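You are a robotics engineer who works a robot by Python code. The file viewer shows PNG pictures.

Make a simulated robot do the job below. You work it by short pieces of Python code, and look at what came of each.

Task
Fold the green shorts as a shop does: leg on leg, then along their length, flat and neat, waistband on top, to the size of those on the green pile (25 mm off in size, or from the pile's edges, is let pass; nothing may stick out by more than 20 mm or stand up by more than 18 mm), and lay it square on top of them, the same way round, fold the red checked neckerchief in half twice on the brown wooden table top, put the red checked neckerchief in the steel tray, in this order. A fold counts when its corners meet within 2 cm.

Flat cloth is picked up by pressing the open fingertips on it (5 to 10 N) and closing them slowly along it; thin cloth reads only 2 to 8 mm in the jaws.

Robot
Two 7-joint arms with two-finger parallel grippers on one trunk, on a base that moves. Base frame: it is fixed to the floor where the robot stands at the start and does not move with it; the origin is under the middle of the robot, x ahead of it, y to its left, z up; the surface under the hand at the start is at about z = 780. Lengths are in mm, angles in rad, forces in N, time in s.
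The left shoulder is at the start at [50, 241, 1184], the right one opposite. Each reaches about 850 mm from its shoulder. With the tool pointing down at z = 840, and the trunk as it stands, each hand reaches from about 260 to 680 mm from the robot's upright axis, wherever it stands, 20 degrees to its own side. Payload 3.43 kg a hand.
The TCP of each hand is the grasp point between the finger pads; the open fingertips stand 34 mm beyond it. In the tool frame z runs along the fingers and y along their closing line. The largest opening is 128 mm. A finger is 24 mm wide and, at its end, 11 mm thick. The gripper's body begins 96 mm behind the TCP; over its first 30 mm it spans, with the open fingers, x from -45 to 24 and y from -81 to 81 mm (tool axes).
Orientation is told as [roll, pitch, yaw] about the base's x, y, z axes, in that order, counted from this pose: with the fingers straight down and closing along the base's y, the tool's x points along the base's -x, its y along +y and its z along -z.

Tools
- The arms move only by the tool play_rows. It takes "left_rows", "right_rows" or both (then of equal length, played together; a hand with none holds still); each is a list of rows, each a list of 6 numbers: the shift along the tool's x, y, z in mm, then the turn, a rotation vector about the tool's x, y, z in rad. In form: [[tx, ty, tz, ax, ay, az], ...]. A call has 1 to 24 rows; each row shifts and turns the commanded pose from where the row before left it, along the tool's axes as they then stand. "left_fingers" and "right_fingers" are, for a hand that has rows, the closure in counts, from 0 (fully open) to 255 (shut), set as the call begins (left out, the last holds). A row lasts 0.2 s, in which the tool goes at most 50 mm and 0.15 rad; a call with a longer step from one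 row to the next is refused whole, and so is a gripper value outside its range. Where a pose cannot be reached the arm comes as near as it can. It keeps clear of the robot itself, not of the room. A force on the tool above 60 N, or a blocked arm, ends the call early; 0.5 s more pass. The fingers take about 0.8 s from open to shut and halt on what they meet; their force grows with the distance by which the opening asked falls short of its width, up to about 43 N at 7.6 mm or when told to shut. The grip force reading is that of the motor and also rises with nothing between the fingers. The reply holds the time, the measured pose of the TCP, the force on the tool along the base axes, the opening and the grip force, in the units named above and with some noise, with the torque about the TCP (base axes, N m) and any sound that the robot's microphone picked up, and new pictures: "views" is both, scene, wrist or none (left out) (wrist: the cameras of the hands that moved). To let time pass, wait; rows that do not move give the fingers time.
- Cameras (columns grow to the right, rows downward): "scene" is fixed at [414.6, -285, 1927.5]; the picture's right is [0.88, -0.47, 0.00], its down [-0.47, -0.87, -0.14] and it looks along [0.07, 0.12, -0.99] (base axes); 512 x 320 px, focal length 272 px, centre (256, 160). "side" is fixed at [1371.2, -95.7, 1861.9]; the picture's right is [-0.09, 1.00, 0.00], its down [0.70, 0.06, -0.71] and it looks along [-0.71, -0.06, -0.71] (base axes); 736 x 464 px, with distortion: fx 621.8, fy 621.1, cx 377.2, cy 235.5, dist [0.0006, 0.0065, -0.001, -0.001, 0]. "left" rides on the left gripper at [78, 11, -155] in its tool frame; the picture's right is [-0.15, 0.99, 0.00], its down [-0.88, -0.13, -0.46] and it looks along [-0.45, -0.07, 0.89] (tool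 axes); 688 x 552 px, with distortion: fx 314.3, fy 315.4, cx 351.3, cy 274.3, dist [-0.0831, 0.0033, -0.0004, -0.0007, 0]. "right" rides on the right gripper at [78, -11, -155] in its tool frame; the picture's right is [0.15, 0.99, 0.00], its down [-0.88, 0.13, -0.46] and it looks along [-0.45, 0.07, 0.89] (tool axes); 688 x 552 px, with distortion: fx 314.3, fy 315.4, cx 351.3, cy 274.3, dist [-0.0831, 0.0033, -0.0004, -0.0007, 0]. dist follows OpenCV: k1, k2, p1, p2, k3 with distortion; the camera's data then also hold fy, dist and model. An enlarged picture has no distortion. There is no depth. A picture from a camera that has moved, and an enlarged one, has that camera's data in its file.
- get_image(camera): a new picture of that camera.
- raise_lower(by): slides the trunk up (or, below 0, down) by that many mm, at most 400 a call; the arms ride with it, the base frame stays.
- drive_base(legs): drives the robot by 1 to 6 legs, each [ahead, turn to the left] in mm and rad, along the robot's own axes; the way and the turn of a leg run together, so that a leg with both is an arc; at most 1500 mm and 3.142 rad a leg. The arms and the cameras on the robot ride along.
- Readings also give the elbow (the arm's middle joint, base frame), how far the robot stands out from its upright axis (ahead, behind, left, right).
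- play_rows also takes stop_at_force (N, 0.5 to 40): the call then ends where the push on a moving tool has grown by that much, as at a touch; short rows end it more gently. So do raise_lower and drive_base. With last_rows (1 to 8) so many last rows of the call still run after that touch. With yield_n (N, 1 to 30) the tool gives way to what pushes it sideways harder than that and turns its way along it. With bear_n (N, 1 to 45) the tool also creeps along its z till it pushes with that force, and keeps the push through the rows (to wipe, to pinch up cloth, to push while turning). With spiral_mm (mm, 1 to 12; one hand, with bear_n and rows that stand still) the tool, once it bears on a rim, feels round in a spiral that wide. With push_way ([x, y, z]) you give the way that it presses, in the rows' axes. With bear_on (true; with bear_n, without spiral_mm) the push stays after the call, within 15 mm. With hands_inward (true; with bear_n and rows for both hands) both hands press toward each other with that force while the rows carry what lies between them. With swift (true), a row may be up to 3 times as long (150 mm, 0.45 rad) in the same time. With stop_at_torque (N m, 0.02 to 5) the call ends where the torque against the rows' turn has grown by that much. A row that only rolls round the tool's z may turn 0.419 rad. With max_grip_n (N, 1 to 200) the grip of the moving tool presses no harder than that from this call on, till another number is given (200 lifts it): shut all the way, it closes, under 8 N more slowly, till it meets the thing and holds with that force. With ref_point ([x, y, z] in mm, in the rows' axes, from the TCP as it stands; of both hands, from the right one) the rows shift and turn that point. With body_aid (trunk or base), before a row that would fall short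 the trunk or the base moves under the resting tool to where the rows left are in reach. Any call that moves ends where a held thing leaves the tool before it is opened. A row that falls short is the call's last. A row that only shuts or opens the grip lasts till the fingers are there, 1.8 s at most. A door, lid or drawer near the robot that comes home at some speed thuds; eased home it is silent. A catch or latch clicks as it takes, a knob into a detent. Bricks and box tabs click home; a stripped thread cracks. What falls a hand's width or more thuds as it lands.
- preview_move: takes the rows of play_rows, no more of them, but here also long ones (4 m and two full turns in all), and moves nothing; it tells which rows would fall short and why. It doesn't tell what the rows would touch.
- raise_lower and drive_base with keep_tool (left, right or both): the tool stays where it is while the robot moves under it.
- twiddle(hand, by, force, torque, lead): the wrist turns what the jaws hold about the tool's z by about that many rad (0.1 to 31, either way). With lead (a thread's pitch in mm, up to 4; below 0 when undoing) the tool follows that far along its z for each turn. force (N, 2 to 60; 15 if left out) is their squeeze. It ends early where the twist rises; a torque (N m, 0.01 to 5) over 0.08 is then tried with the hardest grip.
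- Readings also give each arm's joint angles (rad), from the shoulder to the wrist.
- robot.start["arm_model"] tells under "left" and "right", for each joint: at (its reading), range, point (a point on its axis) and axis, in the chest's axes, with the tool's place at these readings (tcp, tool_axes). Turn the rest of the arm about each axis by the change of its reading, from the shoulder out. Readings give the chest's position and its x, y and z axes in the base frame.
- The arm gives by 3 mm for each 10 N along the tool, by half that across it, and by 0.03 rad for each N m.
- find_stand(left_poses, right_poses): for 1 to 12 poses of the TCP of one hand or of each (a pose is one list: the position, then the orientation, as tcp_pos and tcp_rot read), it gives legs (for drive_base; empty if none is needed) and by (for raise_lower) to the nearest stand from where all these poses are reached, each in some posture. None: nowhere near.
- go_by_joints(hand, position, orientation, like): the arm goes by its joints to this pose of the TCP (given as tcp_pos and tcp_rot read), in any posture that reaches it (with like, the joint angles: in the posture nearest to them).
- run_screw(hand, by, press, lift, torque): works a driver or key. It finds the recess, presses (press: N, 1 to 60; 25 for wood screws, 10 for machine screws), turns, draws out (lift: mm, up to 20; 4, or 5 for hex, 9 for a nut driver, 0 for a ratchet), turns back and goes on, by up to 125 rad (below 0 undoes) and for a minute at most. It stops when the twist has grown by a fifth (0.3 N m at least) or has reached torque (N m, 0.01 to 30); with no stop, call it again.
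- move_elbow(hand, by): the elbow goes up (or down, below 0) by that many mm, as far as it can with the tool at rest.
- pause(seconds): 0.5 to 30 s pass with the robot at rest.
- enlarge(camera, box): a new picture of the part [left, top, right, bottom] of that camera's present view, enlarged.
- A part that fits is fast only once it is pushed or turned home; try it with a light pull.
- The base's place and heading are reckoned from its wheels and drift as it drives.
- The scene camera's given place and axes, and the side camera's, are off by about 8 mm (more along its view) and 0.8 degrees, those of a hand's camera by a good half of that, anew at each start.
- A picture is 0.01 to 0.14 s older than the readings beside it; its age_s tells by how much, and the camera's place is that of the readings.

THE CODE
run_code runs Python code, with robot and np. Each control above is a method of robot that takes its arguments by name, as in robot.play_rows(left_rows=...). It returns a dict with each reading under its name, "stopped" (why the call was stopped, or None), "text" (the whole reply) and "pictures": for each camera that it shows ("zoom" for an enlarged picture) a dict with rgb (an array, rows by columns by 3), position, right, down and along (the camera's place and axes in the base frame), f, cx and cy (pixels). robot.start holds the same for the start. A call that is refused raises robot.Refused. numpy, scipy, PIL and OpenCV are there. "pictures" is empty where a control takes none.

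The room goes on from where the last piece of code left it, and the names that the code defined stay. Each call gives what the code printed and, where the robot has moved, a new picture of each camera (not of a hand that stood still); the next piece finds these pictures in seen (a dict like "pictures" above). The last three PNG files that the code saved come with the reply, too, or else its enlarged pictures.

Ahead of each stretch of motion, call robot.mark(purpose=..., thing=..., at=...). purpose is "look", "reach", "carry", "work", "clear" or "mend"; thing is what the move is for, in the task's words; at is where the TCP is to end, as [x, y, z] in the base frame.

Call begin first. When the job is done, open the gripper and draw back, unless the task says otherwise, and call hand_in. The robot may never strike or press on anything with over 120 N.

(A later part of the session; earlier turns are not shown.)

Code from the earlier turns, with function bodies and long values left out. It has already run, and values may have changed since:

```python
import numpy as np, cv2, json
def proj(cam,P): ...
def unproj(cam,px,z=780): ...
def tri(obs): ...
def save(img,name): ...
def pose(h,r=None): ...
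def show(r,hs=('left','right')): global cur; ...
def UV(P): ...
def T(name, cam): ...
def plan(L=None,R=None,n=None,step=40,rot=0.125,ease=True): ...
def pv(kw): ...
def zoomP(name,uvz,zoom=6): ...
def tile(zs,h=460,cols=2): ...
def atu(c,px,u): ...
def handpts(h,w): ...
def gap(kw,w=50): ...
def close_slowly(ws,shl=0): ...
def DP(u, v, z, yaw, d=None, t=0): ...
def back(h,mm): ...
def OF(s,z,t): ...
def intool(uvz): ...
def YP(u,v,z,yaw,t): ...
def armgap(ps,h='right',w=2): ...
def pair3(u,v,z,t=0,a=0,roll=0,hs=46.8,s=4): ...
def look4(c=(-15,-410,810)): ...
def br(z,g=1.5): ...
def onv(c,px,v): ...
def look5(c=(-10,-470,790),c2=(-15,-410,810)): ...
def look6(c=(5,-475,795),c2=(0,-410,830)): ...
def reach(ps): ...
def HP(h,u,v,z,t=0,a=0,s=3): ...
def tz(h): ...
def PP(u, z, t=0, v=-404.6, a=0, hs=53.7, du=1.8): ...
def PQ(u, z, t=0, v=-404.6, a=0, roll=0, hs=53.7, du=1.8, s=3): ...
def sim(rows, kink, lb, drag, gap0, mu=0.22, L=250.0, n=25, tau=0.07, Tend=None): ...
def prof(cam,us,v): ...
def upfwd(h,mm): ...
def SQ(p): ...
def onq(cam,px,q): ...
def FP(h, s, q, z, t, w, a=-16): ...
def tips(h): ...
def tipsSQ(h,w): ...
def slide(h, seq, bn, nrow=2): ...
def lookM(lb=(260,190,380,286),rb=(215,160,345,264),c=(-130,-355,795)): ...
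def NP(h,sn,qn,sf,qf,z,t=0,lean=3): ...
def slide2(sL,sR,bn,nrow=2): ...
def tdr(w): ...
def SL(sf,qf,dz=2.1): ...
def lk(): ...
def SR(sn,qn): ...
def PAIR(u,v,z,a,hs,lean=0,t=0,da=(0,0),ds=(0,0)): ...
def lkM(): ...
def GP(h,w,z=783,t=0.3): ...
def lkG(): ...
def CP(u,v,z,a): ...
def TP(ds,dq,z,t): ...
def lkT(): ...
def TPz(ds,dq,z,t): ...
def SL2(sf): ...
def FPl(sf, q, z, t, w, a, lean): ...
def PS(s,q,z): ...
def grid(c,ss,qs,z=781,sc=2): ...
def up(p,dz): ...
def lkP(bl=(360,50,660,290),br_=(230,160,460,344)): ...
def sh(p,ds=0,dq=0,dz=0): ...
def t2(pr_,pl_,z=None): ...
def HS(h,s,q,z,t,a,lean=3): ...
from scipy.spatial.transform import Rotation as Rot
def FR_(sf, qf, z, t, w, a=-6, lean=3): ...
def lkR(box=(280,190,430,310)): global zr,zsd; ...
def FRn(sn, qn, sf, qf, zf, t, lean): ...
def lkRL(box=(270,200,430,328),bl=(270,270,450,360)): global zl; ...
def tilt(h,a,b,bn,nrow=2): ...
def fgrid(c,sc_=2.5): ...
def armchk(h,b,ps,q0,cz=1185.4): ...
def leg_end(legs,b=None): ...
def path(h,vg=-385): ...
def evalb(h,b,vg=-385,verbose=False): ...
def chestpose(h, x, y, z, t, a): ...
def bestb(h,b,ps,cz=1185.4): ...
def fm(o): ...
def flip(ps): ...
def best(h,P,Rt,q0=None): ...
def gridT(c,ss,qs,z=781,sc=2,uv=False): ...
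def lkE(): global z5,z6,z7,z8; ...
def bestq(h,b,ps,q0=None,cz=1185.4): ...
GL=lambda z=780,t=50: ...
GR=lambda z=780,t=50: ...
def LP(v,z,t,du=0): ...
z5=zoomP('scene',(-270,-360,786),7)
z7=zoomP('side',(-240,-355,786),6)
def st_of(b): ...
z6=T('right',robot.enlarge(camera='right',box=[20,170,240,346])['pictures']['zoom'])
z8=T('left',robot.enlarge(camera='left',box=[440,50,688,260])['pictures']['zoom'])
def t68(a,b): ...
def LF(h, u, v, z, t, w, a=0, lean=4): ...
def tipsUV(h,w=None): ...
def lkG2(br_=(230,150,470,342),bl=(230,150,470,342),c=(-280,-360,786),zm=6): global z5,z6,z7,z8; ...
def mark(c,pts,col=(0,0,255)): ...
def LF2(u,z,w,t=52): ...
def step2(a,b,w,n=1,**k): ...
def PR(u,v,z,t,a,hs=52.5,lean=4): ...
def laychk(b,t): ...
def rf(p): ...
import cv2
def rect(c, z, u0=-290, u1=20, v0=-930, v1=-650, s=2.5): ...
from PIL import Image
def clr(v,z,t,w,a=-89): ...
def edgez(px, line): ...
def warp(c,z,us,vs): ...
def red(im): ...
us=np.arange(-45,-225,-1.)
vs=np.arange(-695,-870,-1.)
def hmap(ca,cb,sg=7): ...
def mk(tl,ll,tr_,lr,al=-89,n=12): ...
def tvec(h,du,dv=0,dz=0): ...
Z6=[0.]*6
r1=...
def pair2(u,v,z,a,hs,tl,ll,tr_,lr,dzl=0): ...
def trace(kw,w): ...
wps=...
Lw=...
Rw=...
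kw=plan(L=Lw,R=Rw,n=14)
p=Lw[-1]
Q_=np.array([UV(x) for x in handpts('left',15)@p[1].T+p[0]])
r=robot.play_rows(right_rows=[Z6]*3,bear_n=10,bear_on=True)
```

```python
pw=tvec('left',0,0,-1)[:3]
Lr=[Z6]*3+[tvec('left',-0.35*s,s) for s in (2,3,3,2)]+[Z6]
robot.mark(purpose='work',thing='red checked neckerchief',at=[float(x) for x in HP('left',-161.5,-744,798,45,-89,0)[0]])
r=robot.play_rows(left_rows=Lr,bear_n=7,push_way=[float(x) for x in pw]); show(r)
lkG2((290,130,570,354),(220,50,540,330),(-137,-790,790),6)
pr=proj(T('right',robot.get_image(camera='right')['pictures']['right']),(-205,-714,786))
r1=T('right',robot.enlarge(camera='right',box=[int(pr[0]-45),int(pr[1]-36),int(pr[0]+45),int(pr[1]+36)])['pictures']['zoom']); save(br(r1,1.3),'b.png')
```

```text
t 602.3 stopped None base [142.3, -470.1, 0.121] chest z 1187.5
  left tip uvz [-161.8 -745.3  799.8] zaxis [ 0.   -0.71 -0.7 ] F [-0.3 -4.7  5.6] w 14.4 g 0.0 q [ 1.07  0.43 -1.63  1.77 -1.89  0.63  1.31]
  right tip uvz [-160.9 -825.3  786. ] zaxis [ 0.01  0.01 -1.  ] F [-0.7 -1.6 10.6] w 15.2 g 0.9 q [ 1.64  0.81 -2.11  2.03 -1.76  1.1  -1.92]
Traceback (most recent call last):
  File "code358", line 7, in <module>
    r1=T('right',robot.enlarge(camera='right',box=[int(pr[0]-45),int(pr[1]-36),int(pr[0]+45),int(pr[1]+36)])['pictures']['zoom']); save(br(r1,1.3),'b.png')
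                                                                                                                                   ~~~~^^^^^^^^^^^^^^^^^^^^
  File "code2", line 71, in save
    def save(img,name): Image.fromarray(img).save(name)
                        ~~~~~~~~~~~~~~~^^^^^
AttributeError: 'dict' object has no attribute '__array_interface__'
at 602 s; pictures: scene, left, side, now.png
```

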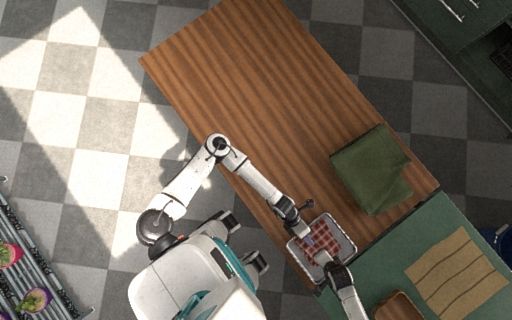

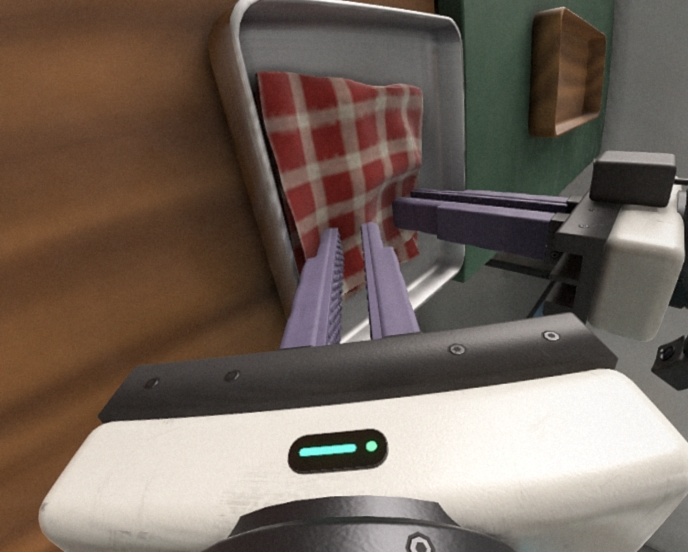

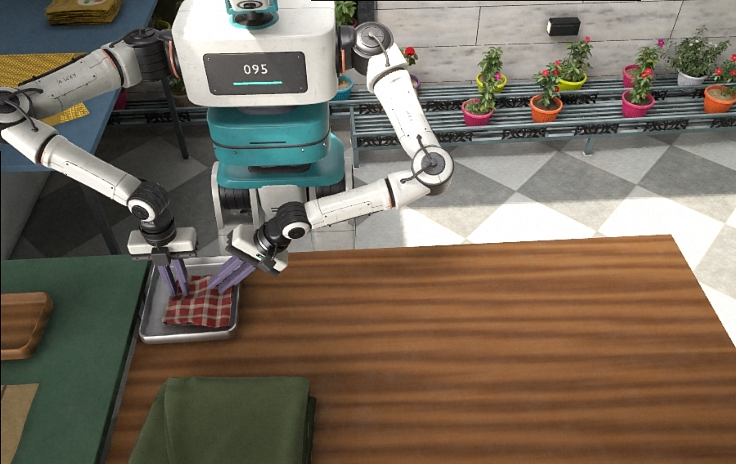

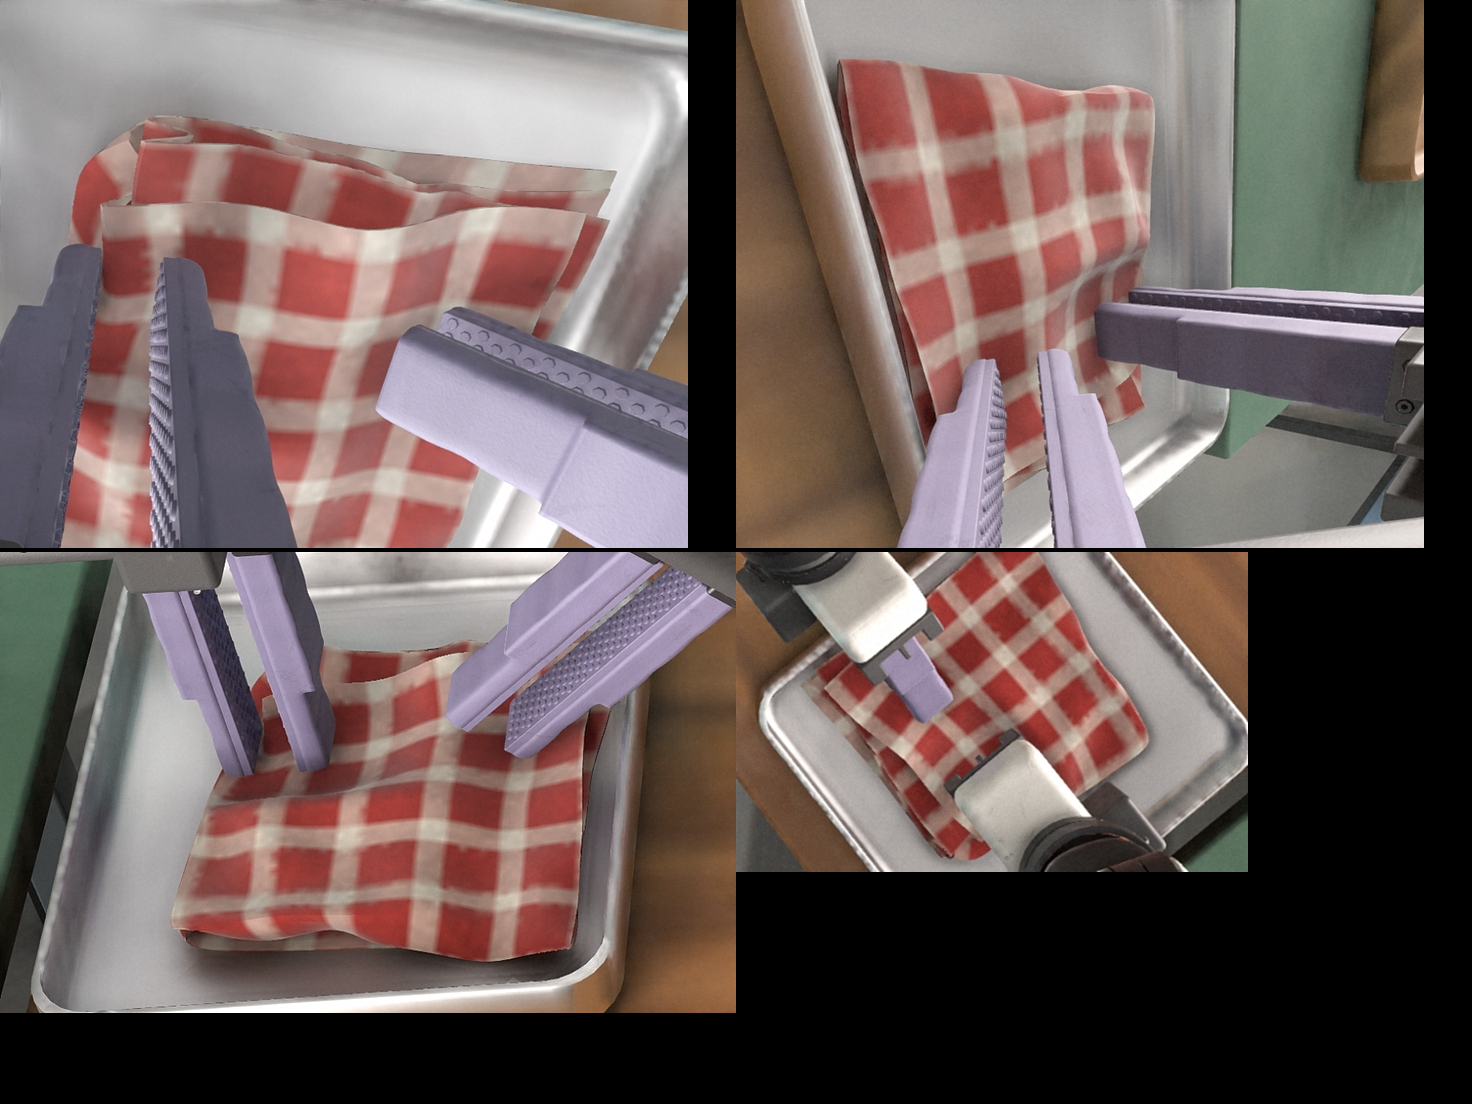

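```python
cs=np.array([unproj(z6,p,z) for p,z in [((586,214),790),((609,221),788),((610,190),787),((616,171),785.5)]]); print(cs.round(1)); print(np.linalg.norm(cs[:,None]-cs[None],axis=-1).round(1))
for nm,(ca,cb) in {'left-side':(z8,z7),'side-scene':(z7,z5)}.items():
    Hh,Qq=hmap(ca,cb); print(nm); print('     ',' '.join('%4d'%v for v in vs[20::12]))
    for i in range(15,len(us),12): print('%5d'%us[i],' '.join(('%4d'%(Hh[i,j]-780) if Qq[i,j]>0.85 else '   .') for j in range(20,len(vs),12)))
save(tile([br(r1,1.3),zoomP('scene',(-205,-714,786),20)]),'now.png')
```

```text
[[-202.6 -712.9  790. ]
 [-201.4 -704.9  788. ]
 [-208.9 -707.6  787. ]
 [-213.5 -707.3  785.5]]
[[ 0.   8.4  8.8 13.1]
 [ 8.4  0.   8.  12.6]
 [ 8.8  8.   0.   4.8]
 [13.1 12.6  4.8  0. ]]
left-side
      -715 -727 -739 -751 -763 -775 -787 -799 -811 -823 -835 -847 -859
  -60    9    7    5    5    .    .    .    .    .    .    .    .    .
  -72    9    8    7    .    .    .    .    .    .    .    .    .    .
  -84    8    9    8    .    .   17   18    .    .    .    .   14   13
  -96    8    8    7    .    .   17   17   17   16    .    .   14   12
 -108    7    6    6    8    .   16   16   16   16    .    .    .   10
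 -120    7    6    6    8    .   16   17    .    .    .    .    .   10
 -132    .    6    6    7    .    .    .    .    .    .    .    .   10
 -144    .    4    5    7    .    .    .    .    .    .    .    7    .
 -156    8    .    .    .    .    .    .    .    .    .    .    .    .
 -168    .    .    .    .    .    .    .    5    .    .    .    .    .
 -180    .    .    .    .    .    .    .    6    .    .    .    .    .
 -192    .    .    .    .    .    .    .    .    .    .    .    .    .
 -204    .    .    .    .    .    .    .    .    .    .    .    .    .
 -216    .    .    .    .    .    .    .    .    .    .    .    .    .
side-scene
      -715 -727 -739 -751 -763 -775 -787 -799 -811 -823 -835 -847 -859
  -60    .    .    5    6    7   10   12    .    .    .    .    .    .
  -72    .    .    8    .    .    .    .    .    .    .   14   14   13
  -84    .   10    9    .    .   19   19   19   19   17    .   16   15
  -96    9    9    8   10   17   18   18   18   18   16   14   14   13
 -108    9    8    8   10    .   18   17   17   18    .    .   11    .
 -120    .    .    8   11   16   18   17   17    .    .    .    .    .
 -132    .    .    .    .   14   17    .    .    .    .    .    .    .
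 -144    .    .    .    .    .    .    .    .    .    .    .    .    .
 -156    .    .    .    .    .    .    .    .    .    .    .    .    .
 -168    .    .    .    .    .   12    .    .    .    .    .    .    .
 -180    .    .    .    .    .   13    .    .    .    .    .    .    .
 -192    .    .    .    .    .    .    .    .    .    .    .    .    .
 -204    .    .    .    .    .    .    .    7    .    .    .    .    .
 -216    .    .    .    .    .    .    .    4    .    .    .    .    .
at 602 s; pictures: now.png
```

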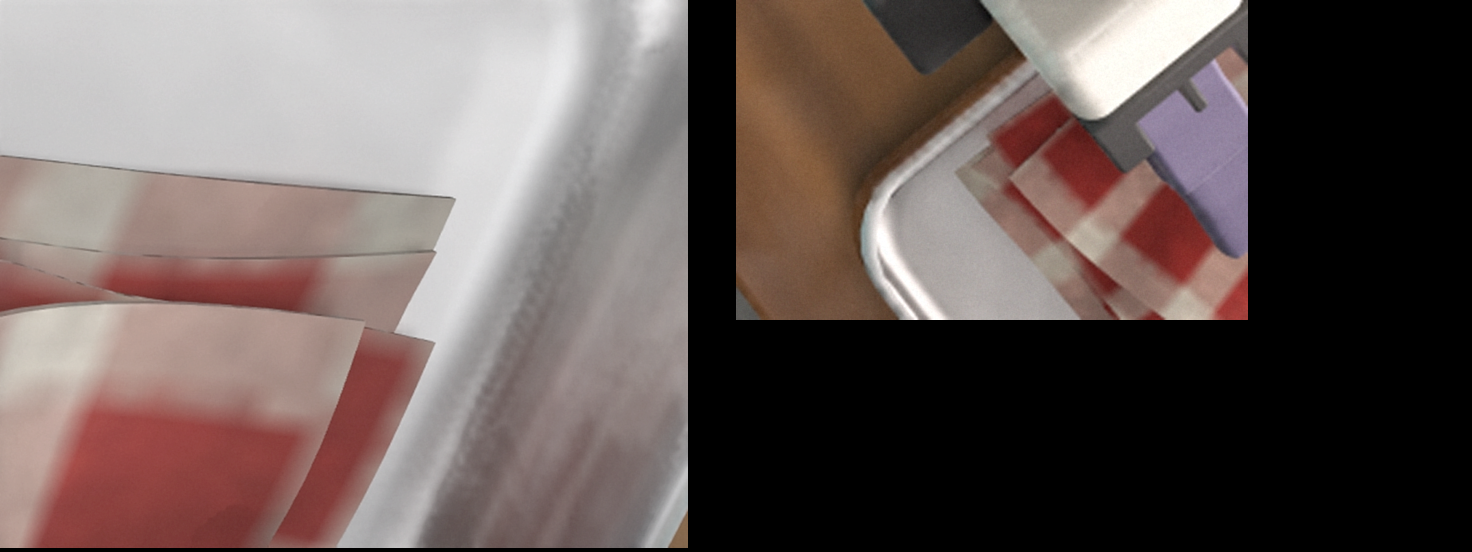

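```python
Lr=[tvec('left',0,0,s) for s in (6,10,13,13,10,6)]
Rr=[tvec('right',0,0,s) for s in (0,6,11,14,14,10)]
robot.mark(purpose='clear',thing='red checked neckerchief',at=[float(x) for x in pose('right')[0]+[0,0,55]])
r=robot.play_rows(left_rows=Lr,right_rows=Rr); show(r)
lkG2((280,140,540,348),(250,90,500,320),(-137,-790,790),6)
pr=proj(T('right',r['pictures']['right']) if 'right' in r['pictures'] else T('right',robot.get_image(camera='right')['pictures']['right']),(-205,-714,786))
r1=T('right',robot.enlarge(camera='right',box=[int(pr[0]-45),int(pr[1]-36),int(pr[0]+45),int(pr[1]+36)])['pictures']['zoom'])
c1=zoomP('scene',(-205,-714,786),20); s1=zoomP('side',(-205,-714,786),20)
save(tile([br(r1,1.3),c1,s1]),'b.png')
```

```text
t 604.0 stopped None base [142.3, -470.1, 0.121] chest z 1187.4
  left tip uvz [-161.9 -744.4  853.6] zaxis [-0.   -0.7  -0.71] F [-0.9 -1.4 -1.9] w 15.0 g 0.1 q [ 1.15  0.46 -1.57  1.87 -1.85  0.74  1.39]
  right tip uvz [-161.4 -826.5  837.7] zaxis [ 0.01  0.   -1.  ] F [ 0.9 -3.1 -1.6] w 15.2 g 0.0 q [ 1.74  0.85 -2.05  2.09 -1.66  1.2  -1.94]
at 604 s; pictures: scene, right, left, side, now.png, b.png
```

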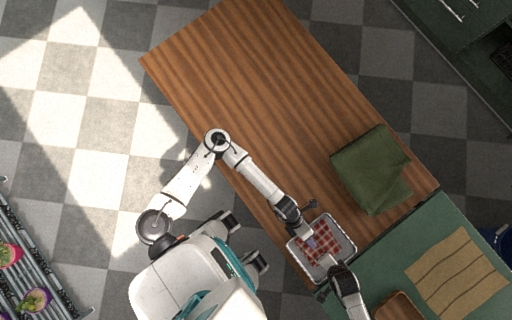

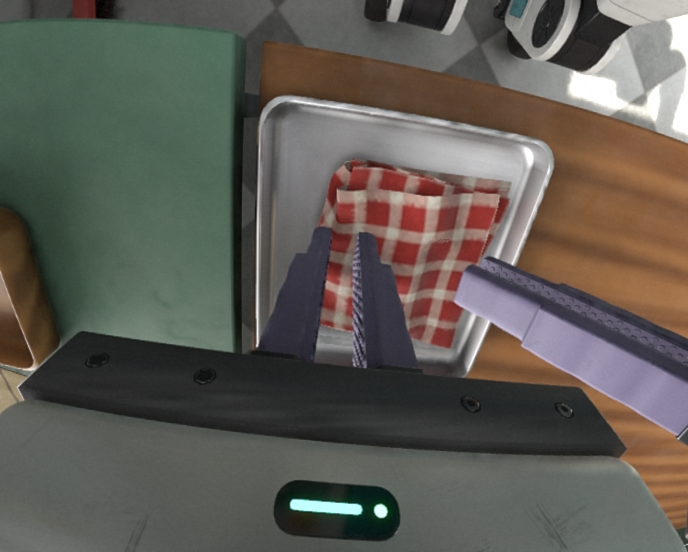

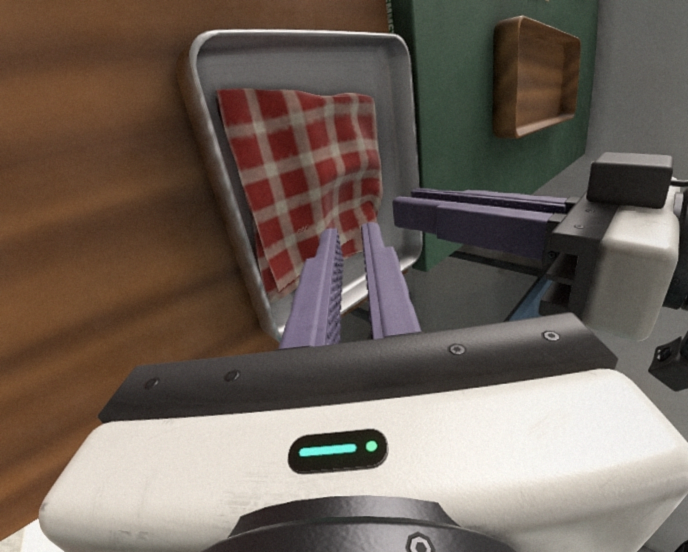

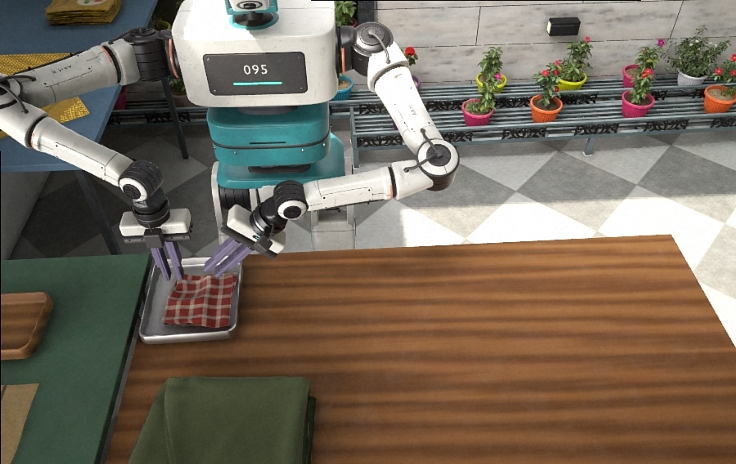

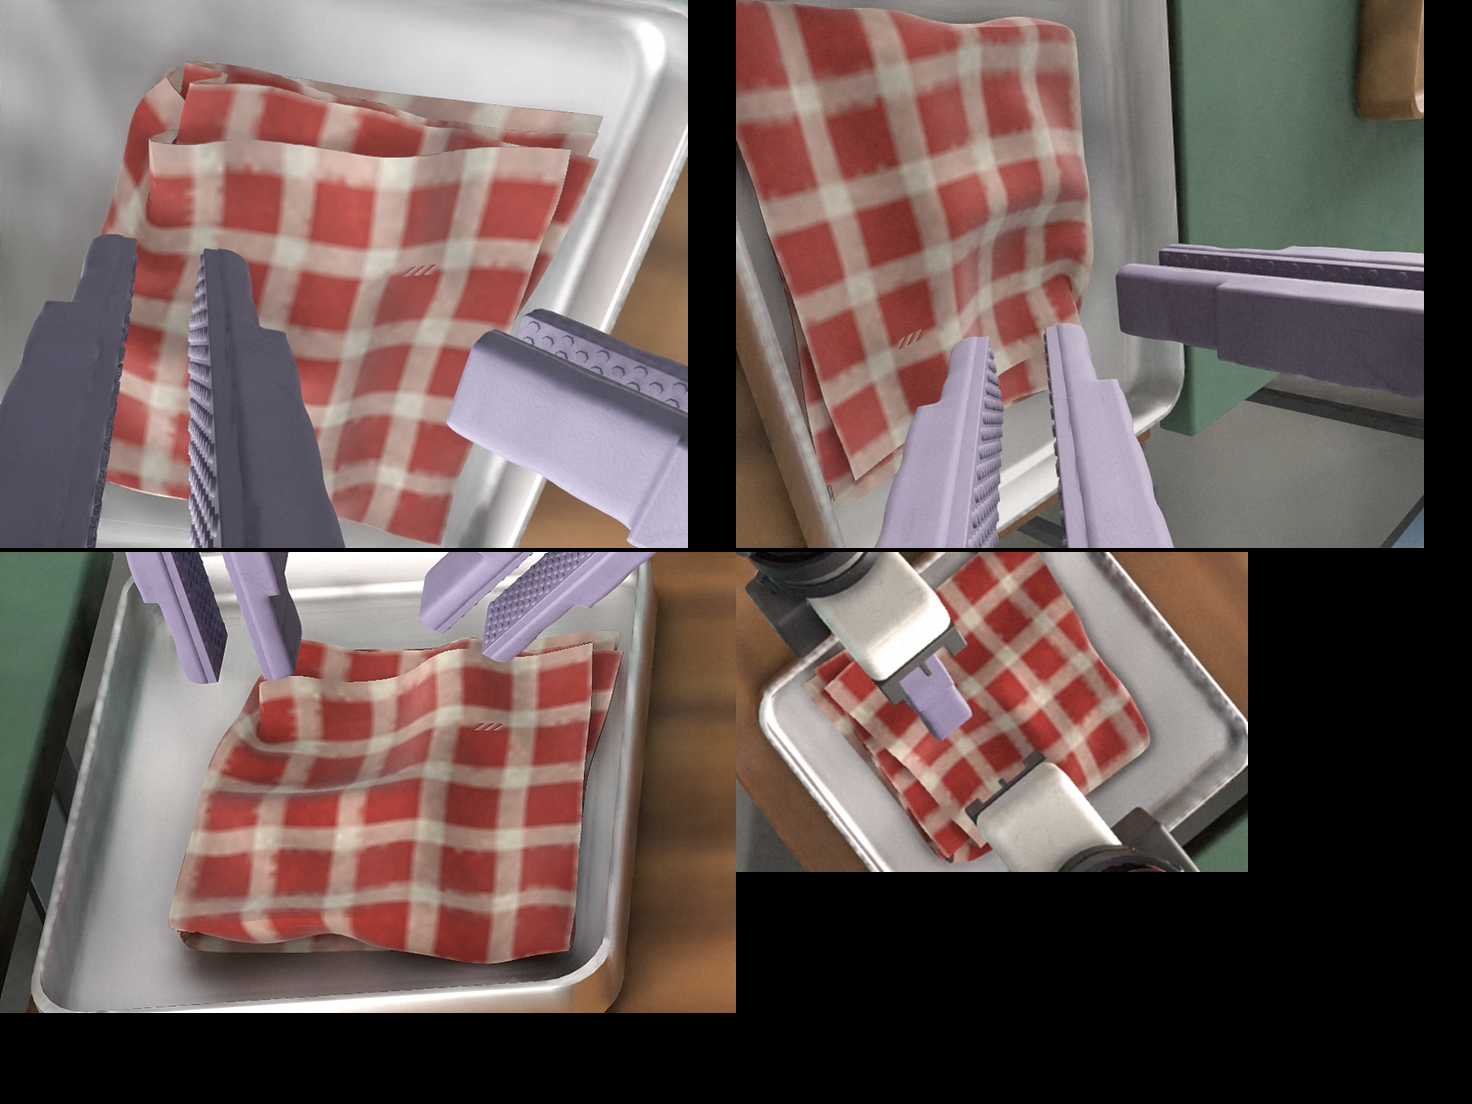

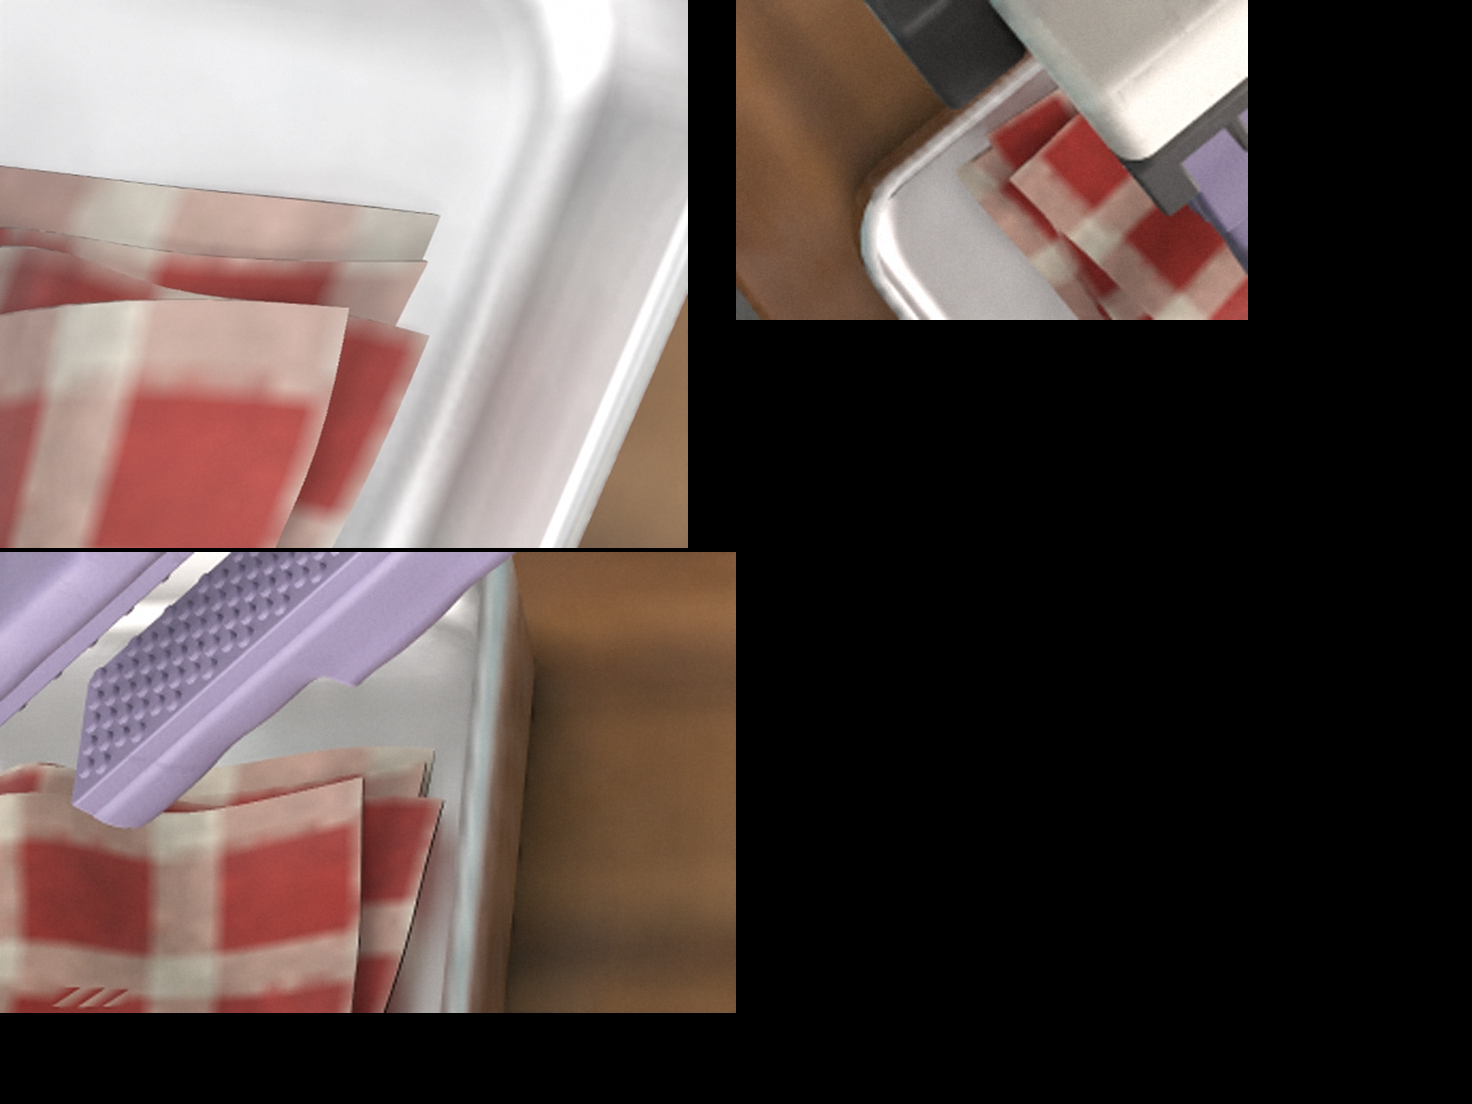

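```python
cs=np.array([tri([(r1,a),(s1,b)]) for a,b in [((348,309),(362,778-552)),((428,336),(443,801-552)),((427,262),(426,764-552)),((439,216),(435,751-552))]])
print(cs.round(1)); print(np.linalg.norm(cs[:,None]-cs[None],axis=-1).round(1))
HH=[]
for nm,(ca,cb) in {'left-side':(z8,z7),'right-side':(z6,z7),'side-scene':(z7,z5)}.items():
    Hh,Qq=hmap(ca,cb); HH.append(np.where(Qq>0.85,Hh-780,np.nan))
import warnings
with warnings.catch_warnings():
    warnings.simplefilter('ignore'); Hm=np.nanmedian(np.array(HH),0)
print('     ',' '.join('%4d'%v for v in vs[20::12]))
for i in range(15,len(us),12): print('%5d'%us[i],' '.join(('%4d'%Hm[i,j] if np.isfinite(Hm[i,j]) else '   .') for j in range(20,len(vs),12)))
Lw=[HP('left',-162,-690,910,40,-84,2),HP('left',-175,-590,965,25,-65,3)]
Rw=[HP('right',-170,-840,900,0,-89,0),HP('right',-200,-880,965,0,-80,0)]
kw=plan(L=Lw,R=Rw,n=8); pv(kw); print(gap(kw,128)); trace(kw,128)
```

```text
[[-202.9 -715.5  791.6]
 [-201.  -704.2  787.9]
 [-208.3 -707.3  788. ]
 [-212.7 -706.8  785.8]]
[[ 0.  12.1 10.4 14.4]
 [12.1  0.   8.  12.3]
 [10.4  8.   0.   5. ]
 [14.4 12.3  5.   0. ]]
      -715 -727 -739 -751 -763 -775 -787 -799 -811 -823 -835 -847 -859
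  -60    .    .    4    4    7   10   11    .    .    .   14    .    .
  -72   12   11    7    .    .    .    .    .    .    .   14   14   13
  -84   11   10    8    .    .   18   18   18   18   17   16   14   14
  -96    9    9    8    9    .   18   17   17   17   17   15   14   13
 -108    7    8    7    8    .   18   17   17   17   17   15   13   12
 -120    6    8    6    7    .   18   18   18   17    .    .   14   13
 -132    6    8    6    8    .   19   17    .    .    .    .   14   14
 -144    5    7    6    8    .   16    .    .    .   11   12   13   14
 -156    6    5    7    9   14    .    .    .    .    .    .   13   14
 -168    4    7    6    9   13    .    .    5    5    8   10   11    .
 -180    4    7    6    8   13    .    .    6    6   10   10   10    .
 -192    6    5    6    7    .    .    .    7    .    .    .    .    .
 -204    5    3    2    .    .    .    .    5    .    .    .    .    .
 -216    2    1   -1    .    .    .    6    5    .    .    .    .    .
preview 8 rows 27.5 0.096 every row is in reach
[  4.   4.  12.  37.  66.  98. 128. 154.]
[[-161 -161 -162 -163 -165 -168 -172 -175]
 [-730 -713 -692 -670 -647 -625 -606 -590]
 [ 870  889  908  924  939  951  959  965]
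 [ 818  839  859  879  897  912  924  933]]
[[-162 -164 -168 -172 -178 -185 -193 -200]
 [-828 -832 -837 -843 -851 -861 -871 -880]
 [ 852  870  889  908  926  942  955  965]
 [ 852  870  889  908  926  942  955  965]]
at 604 s; pictures: scene, side
```

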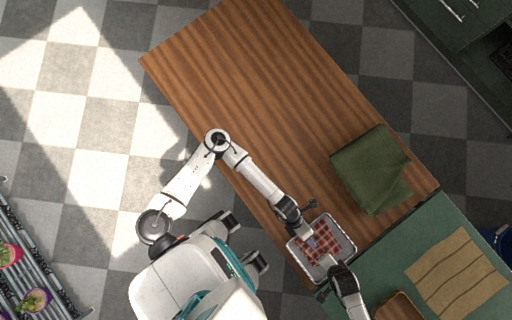

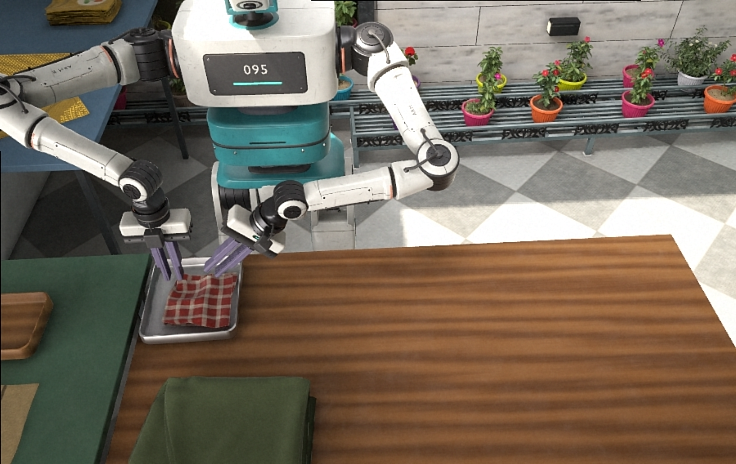

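```python
Lw=[HP('left',-162,-660,915,40,-84,2),HP('left',-175,-560,965,25,-65,3)]
Rw=[HP('right',-170,-856,900,0,-89,0),HP('right',-200,-890,965,0,-80,0)]
kw=plan(L=Lw,R=Rw,n=6,ease=False)
t_=robot.preview_move(**kw)['text']; print(t_[:200])
g_=[gap(kw,w)[i] for i,w in enumerate([66,98,128,128,128,128])]; print(g_)
if 'every row is in reach' in t_ and min(g_)>18:
    robot.mark(purpose='clear',thing='red checked neckerchief',at=[float(x) for x in Rw[-1][0]])
    r=robot.play_rows(**kw,left_fingers=0,right_fingers=0); show(r)
    a=zoomP('scene',(-137,-790,790),7); b=zoomP('side',(-137,-790,790),5.5); c_=zoomP('scene',(236,-692,824),3.4); d_=zoomP('side',(190,-692,824),2.6)
    save(tile([a,b,br(c_,1.5),br(d_,1.5)]),'now.png')
```

```text
every row is in reach
[np.float64(50.0), np.float64(62.0), np.float64(75.0), np.float64(113.0), np.float64(152.0), np.float64(193.0)]
t 605.8 stopped None base [142.4, -470.0, 0.121] chest z 1183.2
  left tip uvz [-175.6 -559.   964.3] zaxis [ 0.13 -0.41 -0.9 ] F [-2.3 -1.1  1.2] w 127.8 g 0.1 q [ 1.52  0.87 -1.42  2.31 -1.61  1.24  1.89]
  right tip uvz [-199.8 -889.3  964.8] zaxis [ 0.  0. -1.] F [ 1.7 -2.3 -0.6] w 127.6 g 0.1 q [ 2.07  1.17 -1.93  2.25 -1.36  1.53 -2.29]
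at 606 s; pictures: scene, right, left, side, now.png
```

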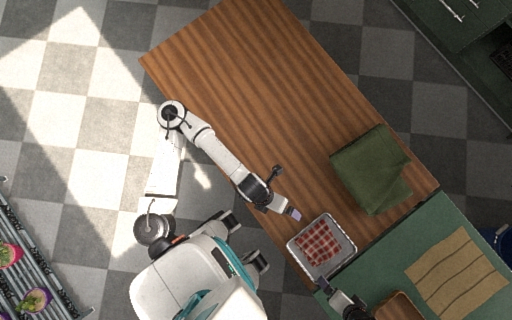

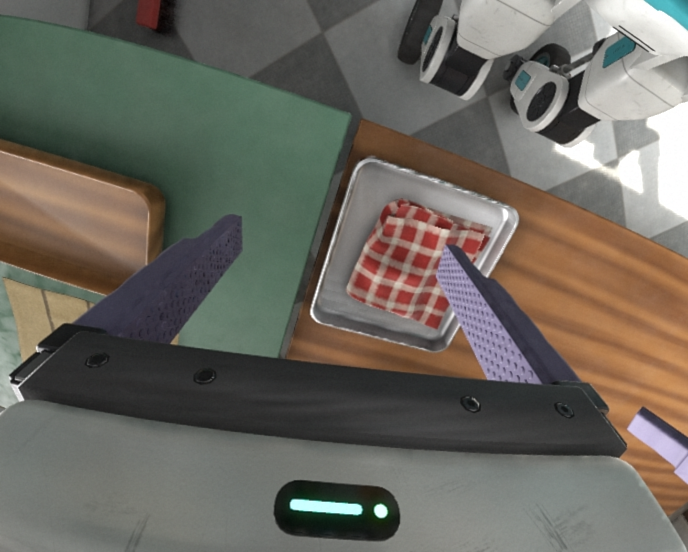

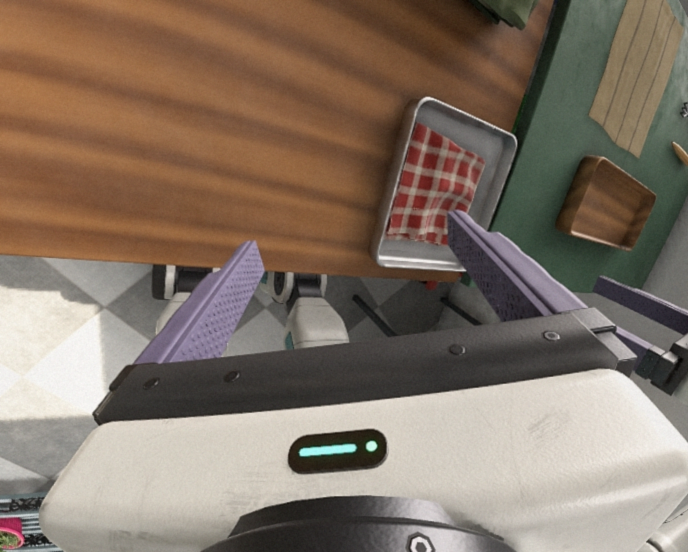

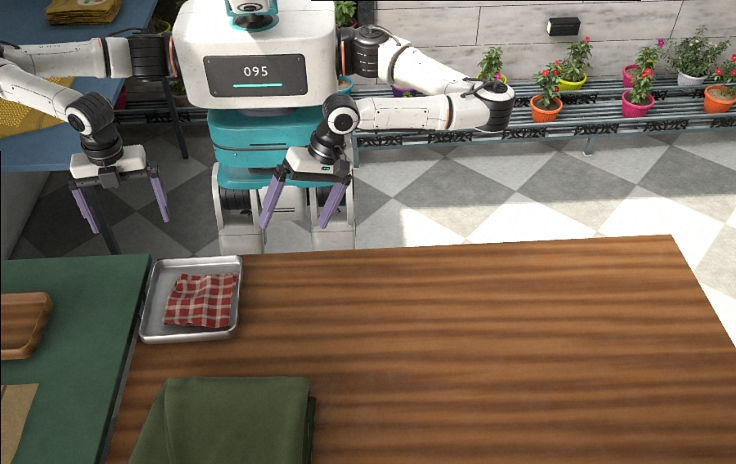

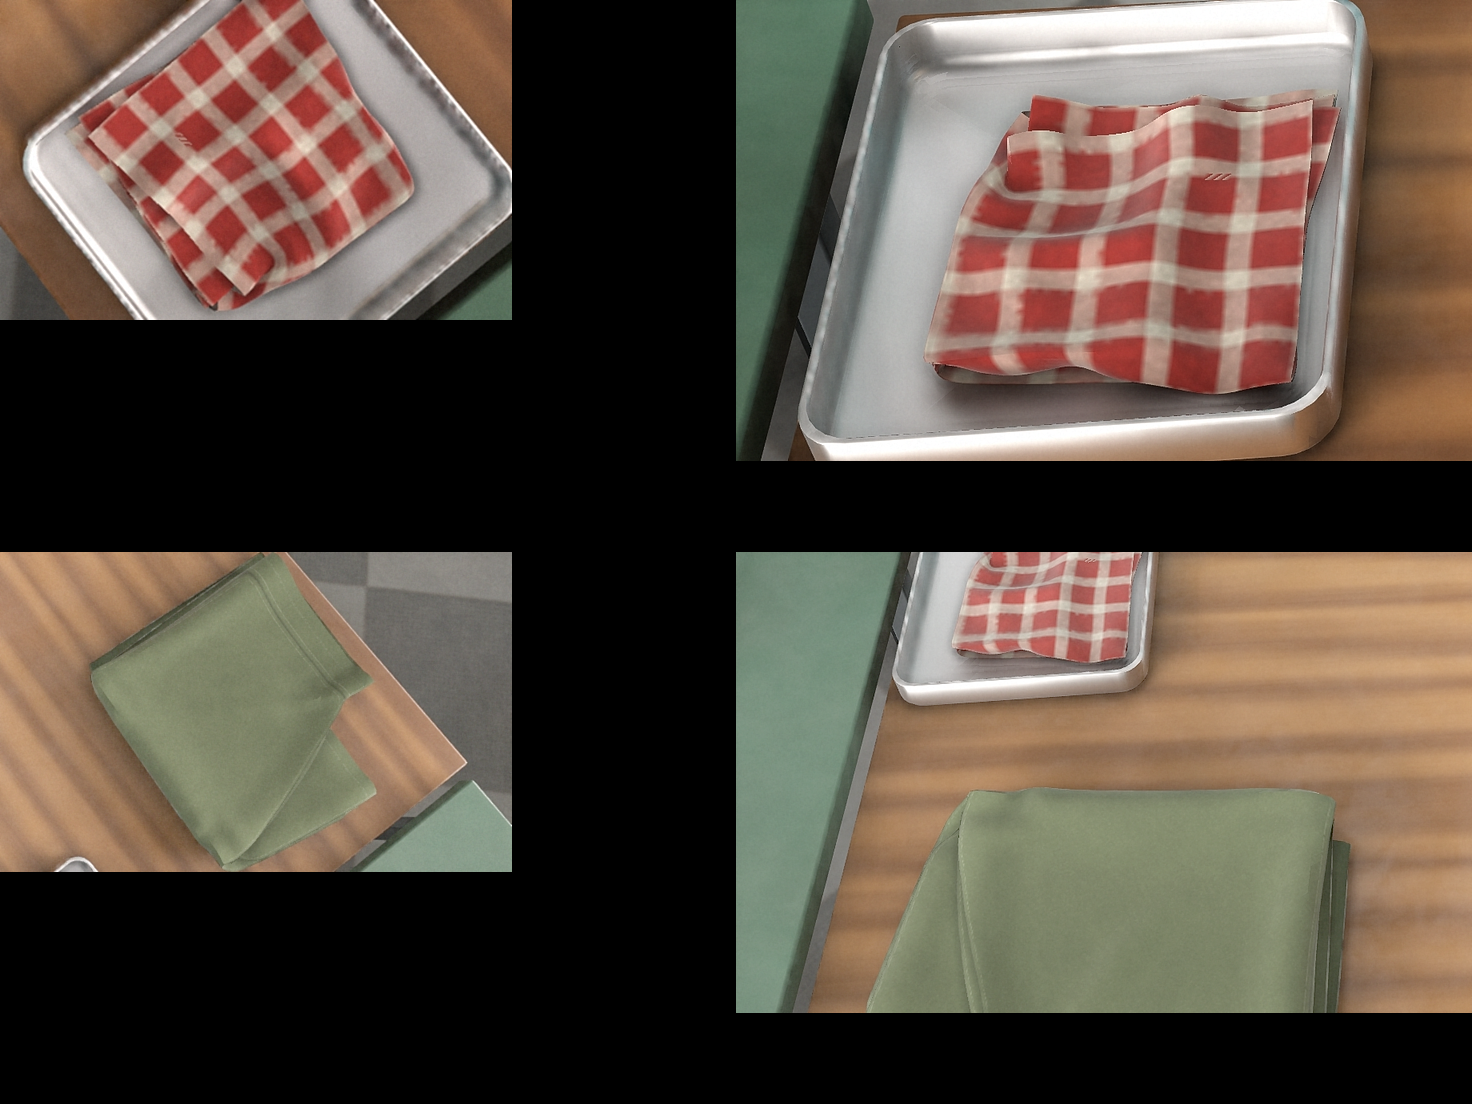

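```python
st=robot.start['pictures']
n1=robot.get_image(camera='scene')['pictures']['scene']['rgb']; n2=robot.get_image(camera='side')['pictures']['side']['rgb']
im1=np.hstack([cv2.resize(np.ascontiguousarray(x),(736,460),interpolation=cv2.INTER_CUBIC) for x in (st['scene']['rgb'],n1)])
im2=np.hstack([st['side']['rgb'],n2])
Image.fromarray(np.vstack([im1,im2])).save('now.png')
crop=lambda x:cv2.resize(np.ascontiguousarray(x[110:300,275:455]),(720,760),interpolation=cv2.INTER_CUBIC)
Image.fromarray(np.hstack([crop(st['scene']['rgb']),crop(n1)])).save('b.png')
```

```text
at 606 s; pictures: now.png, b.png
```

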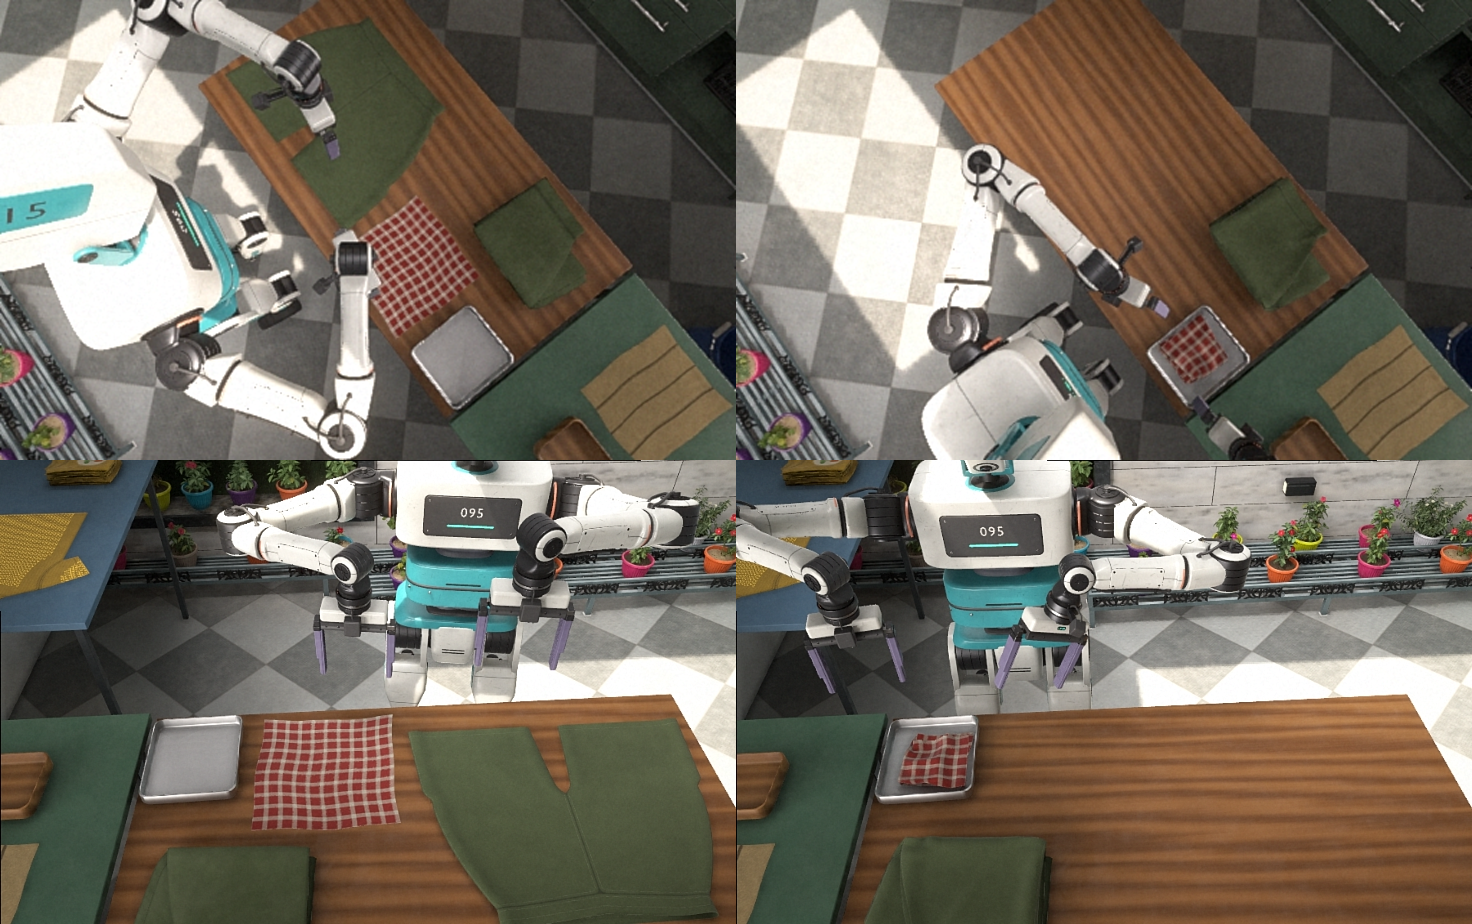

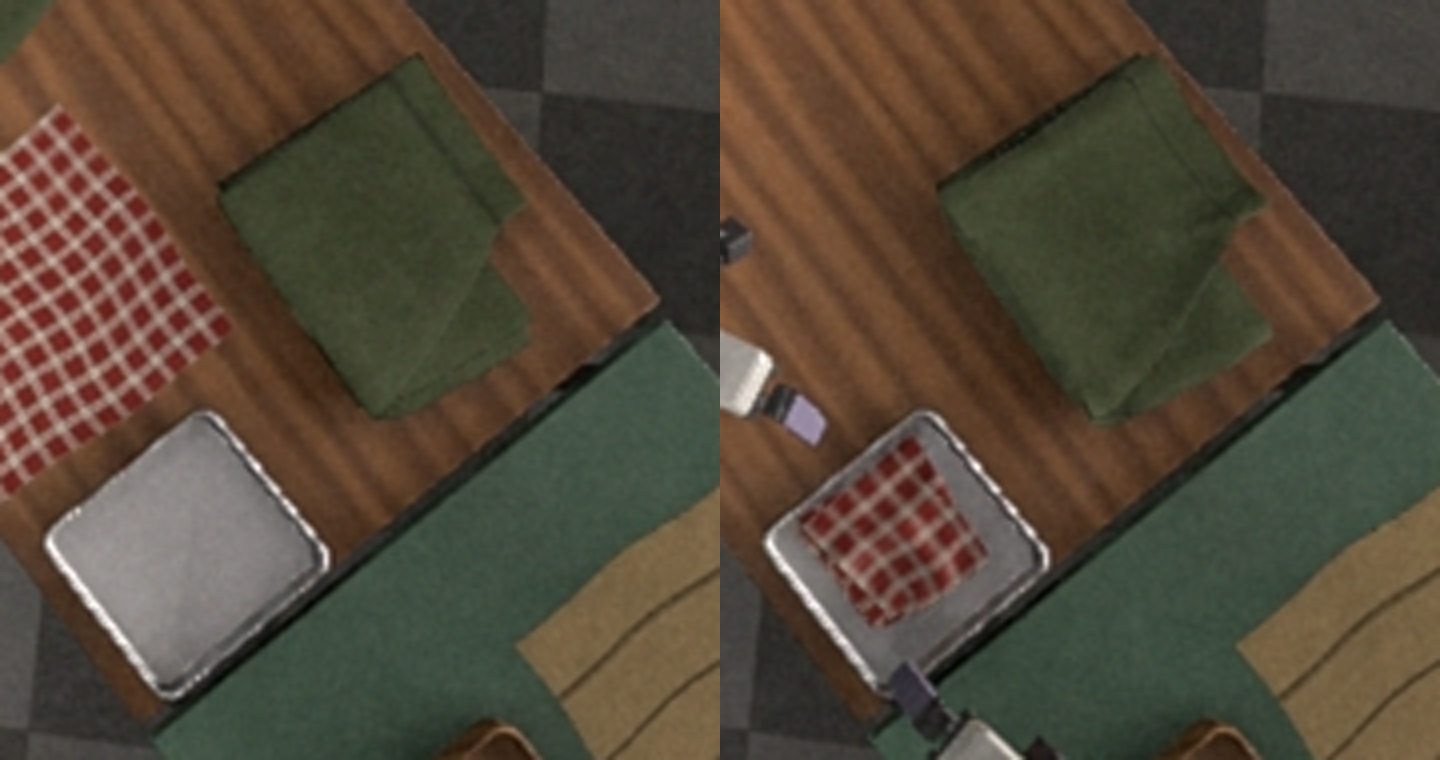

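Request:
hand_in()

```text
Handed in.
```

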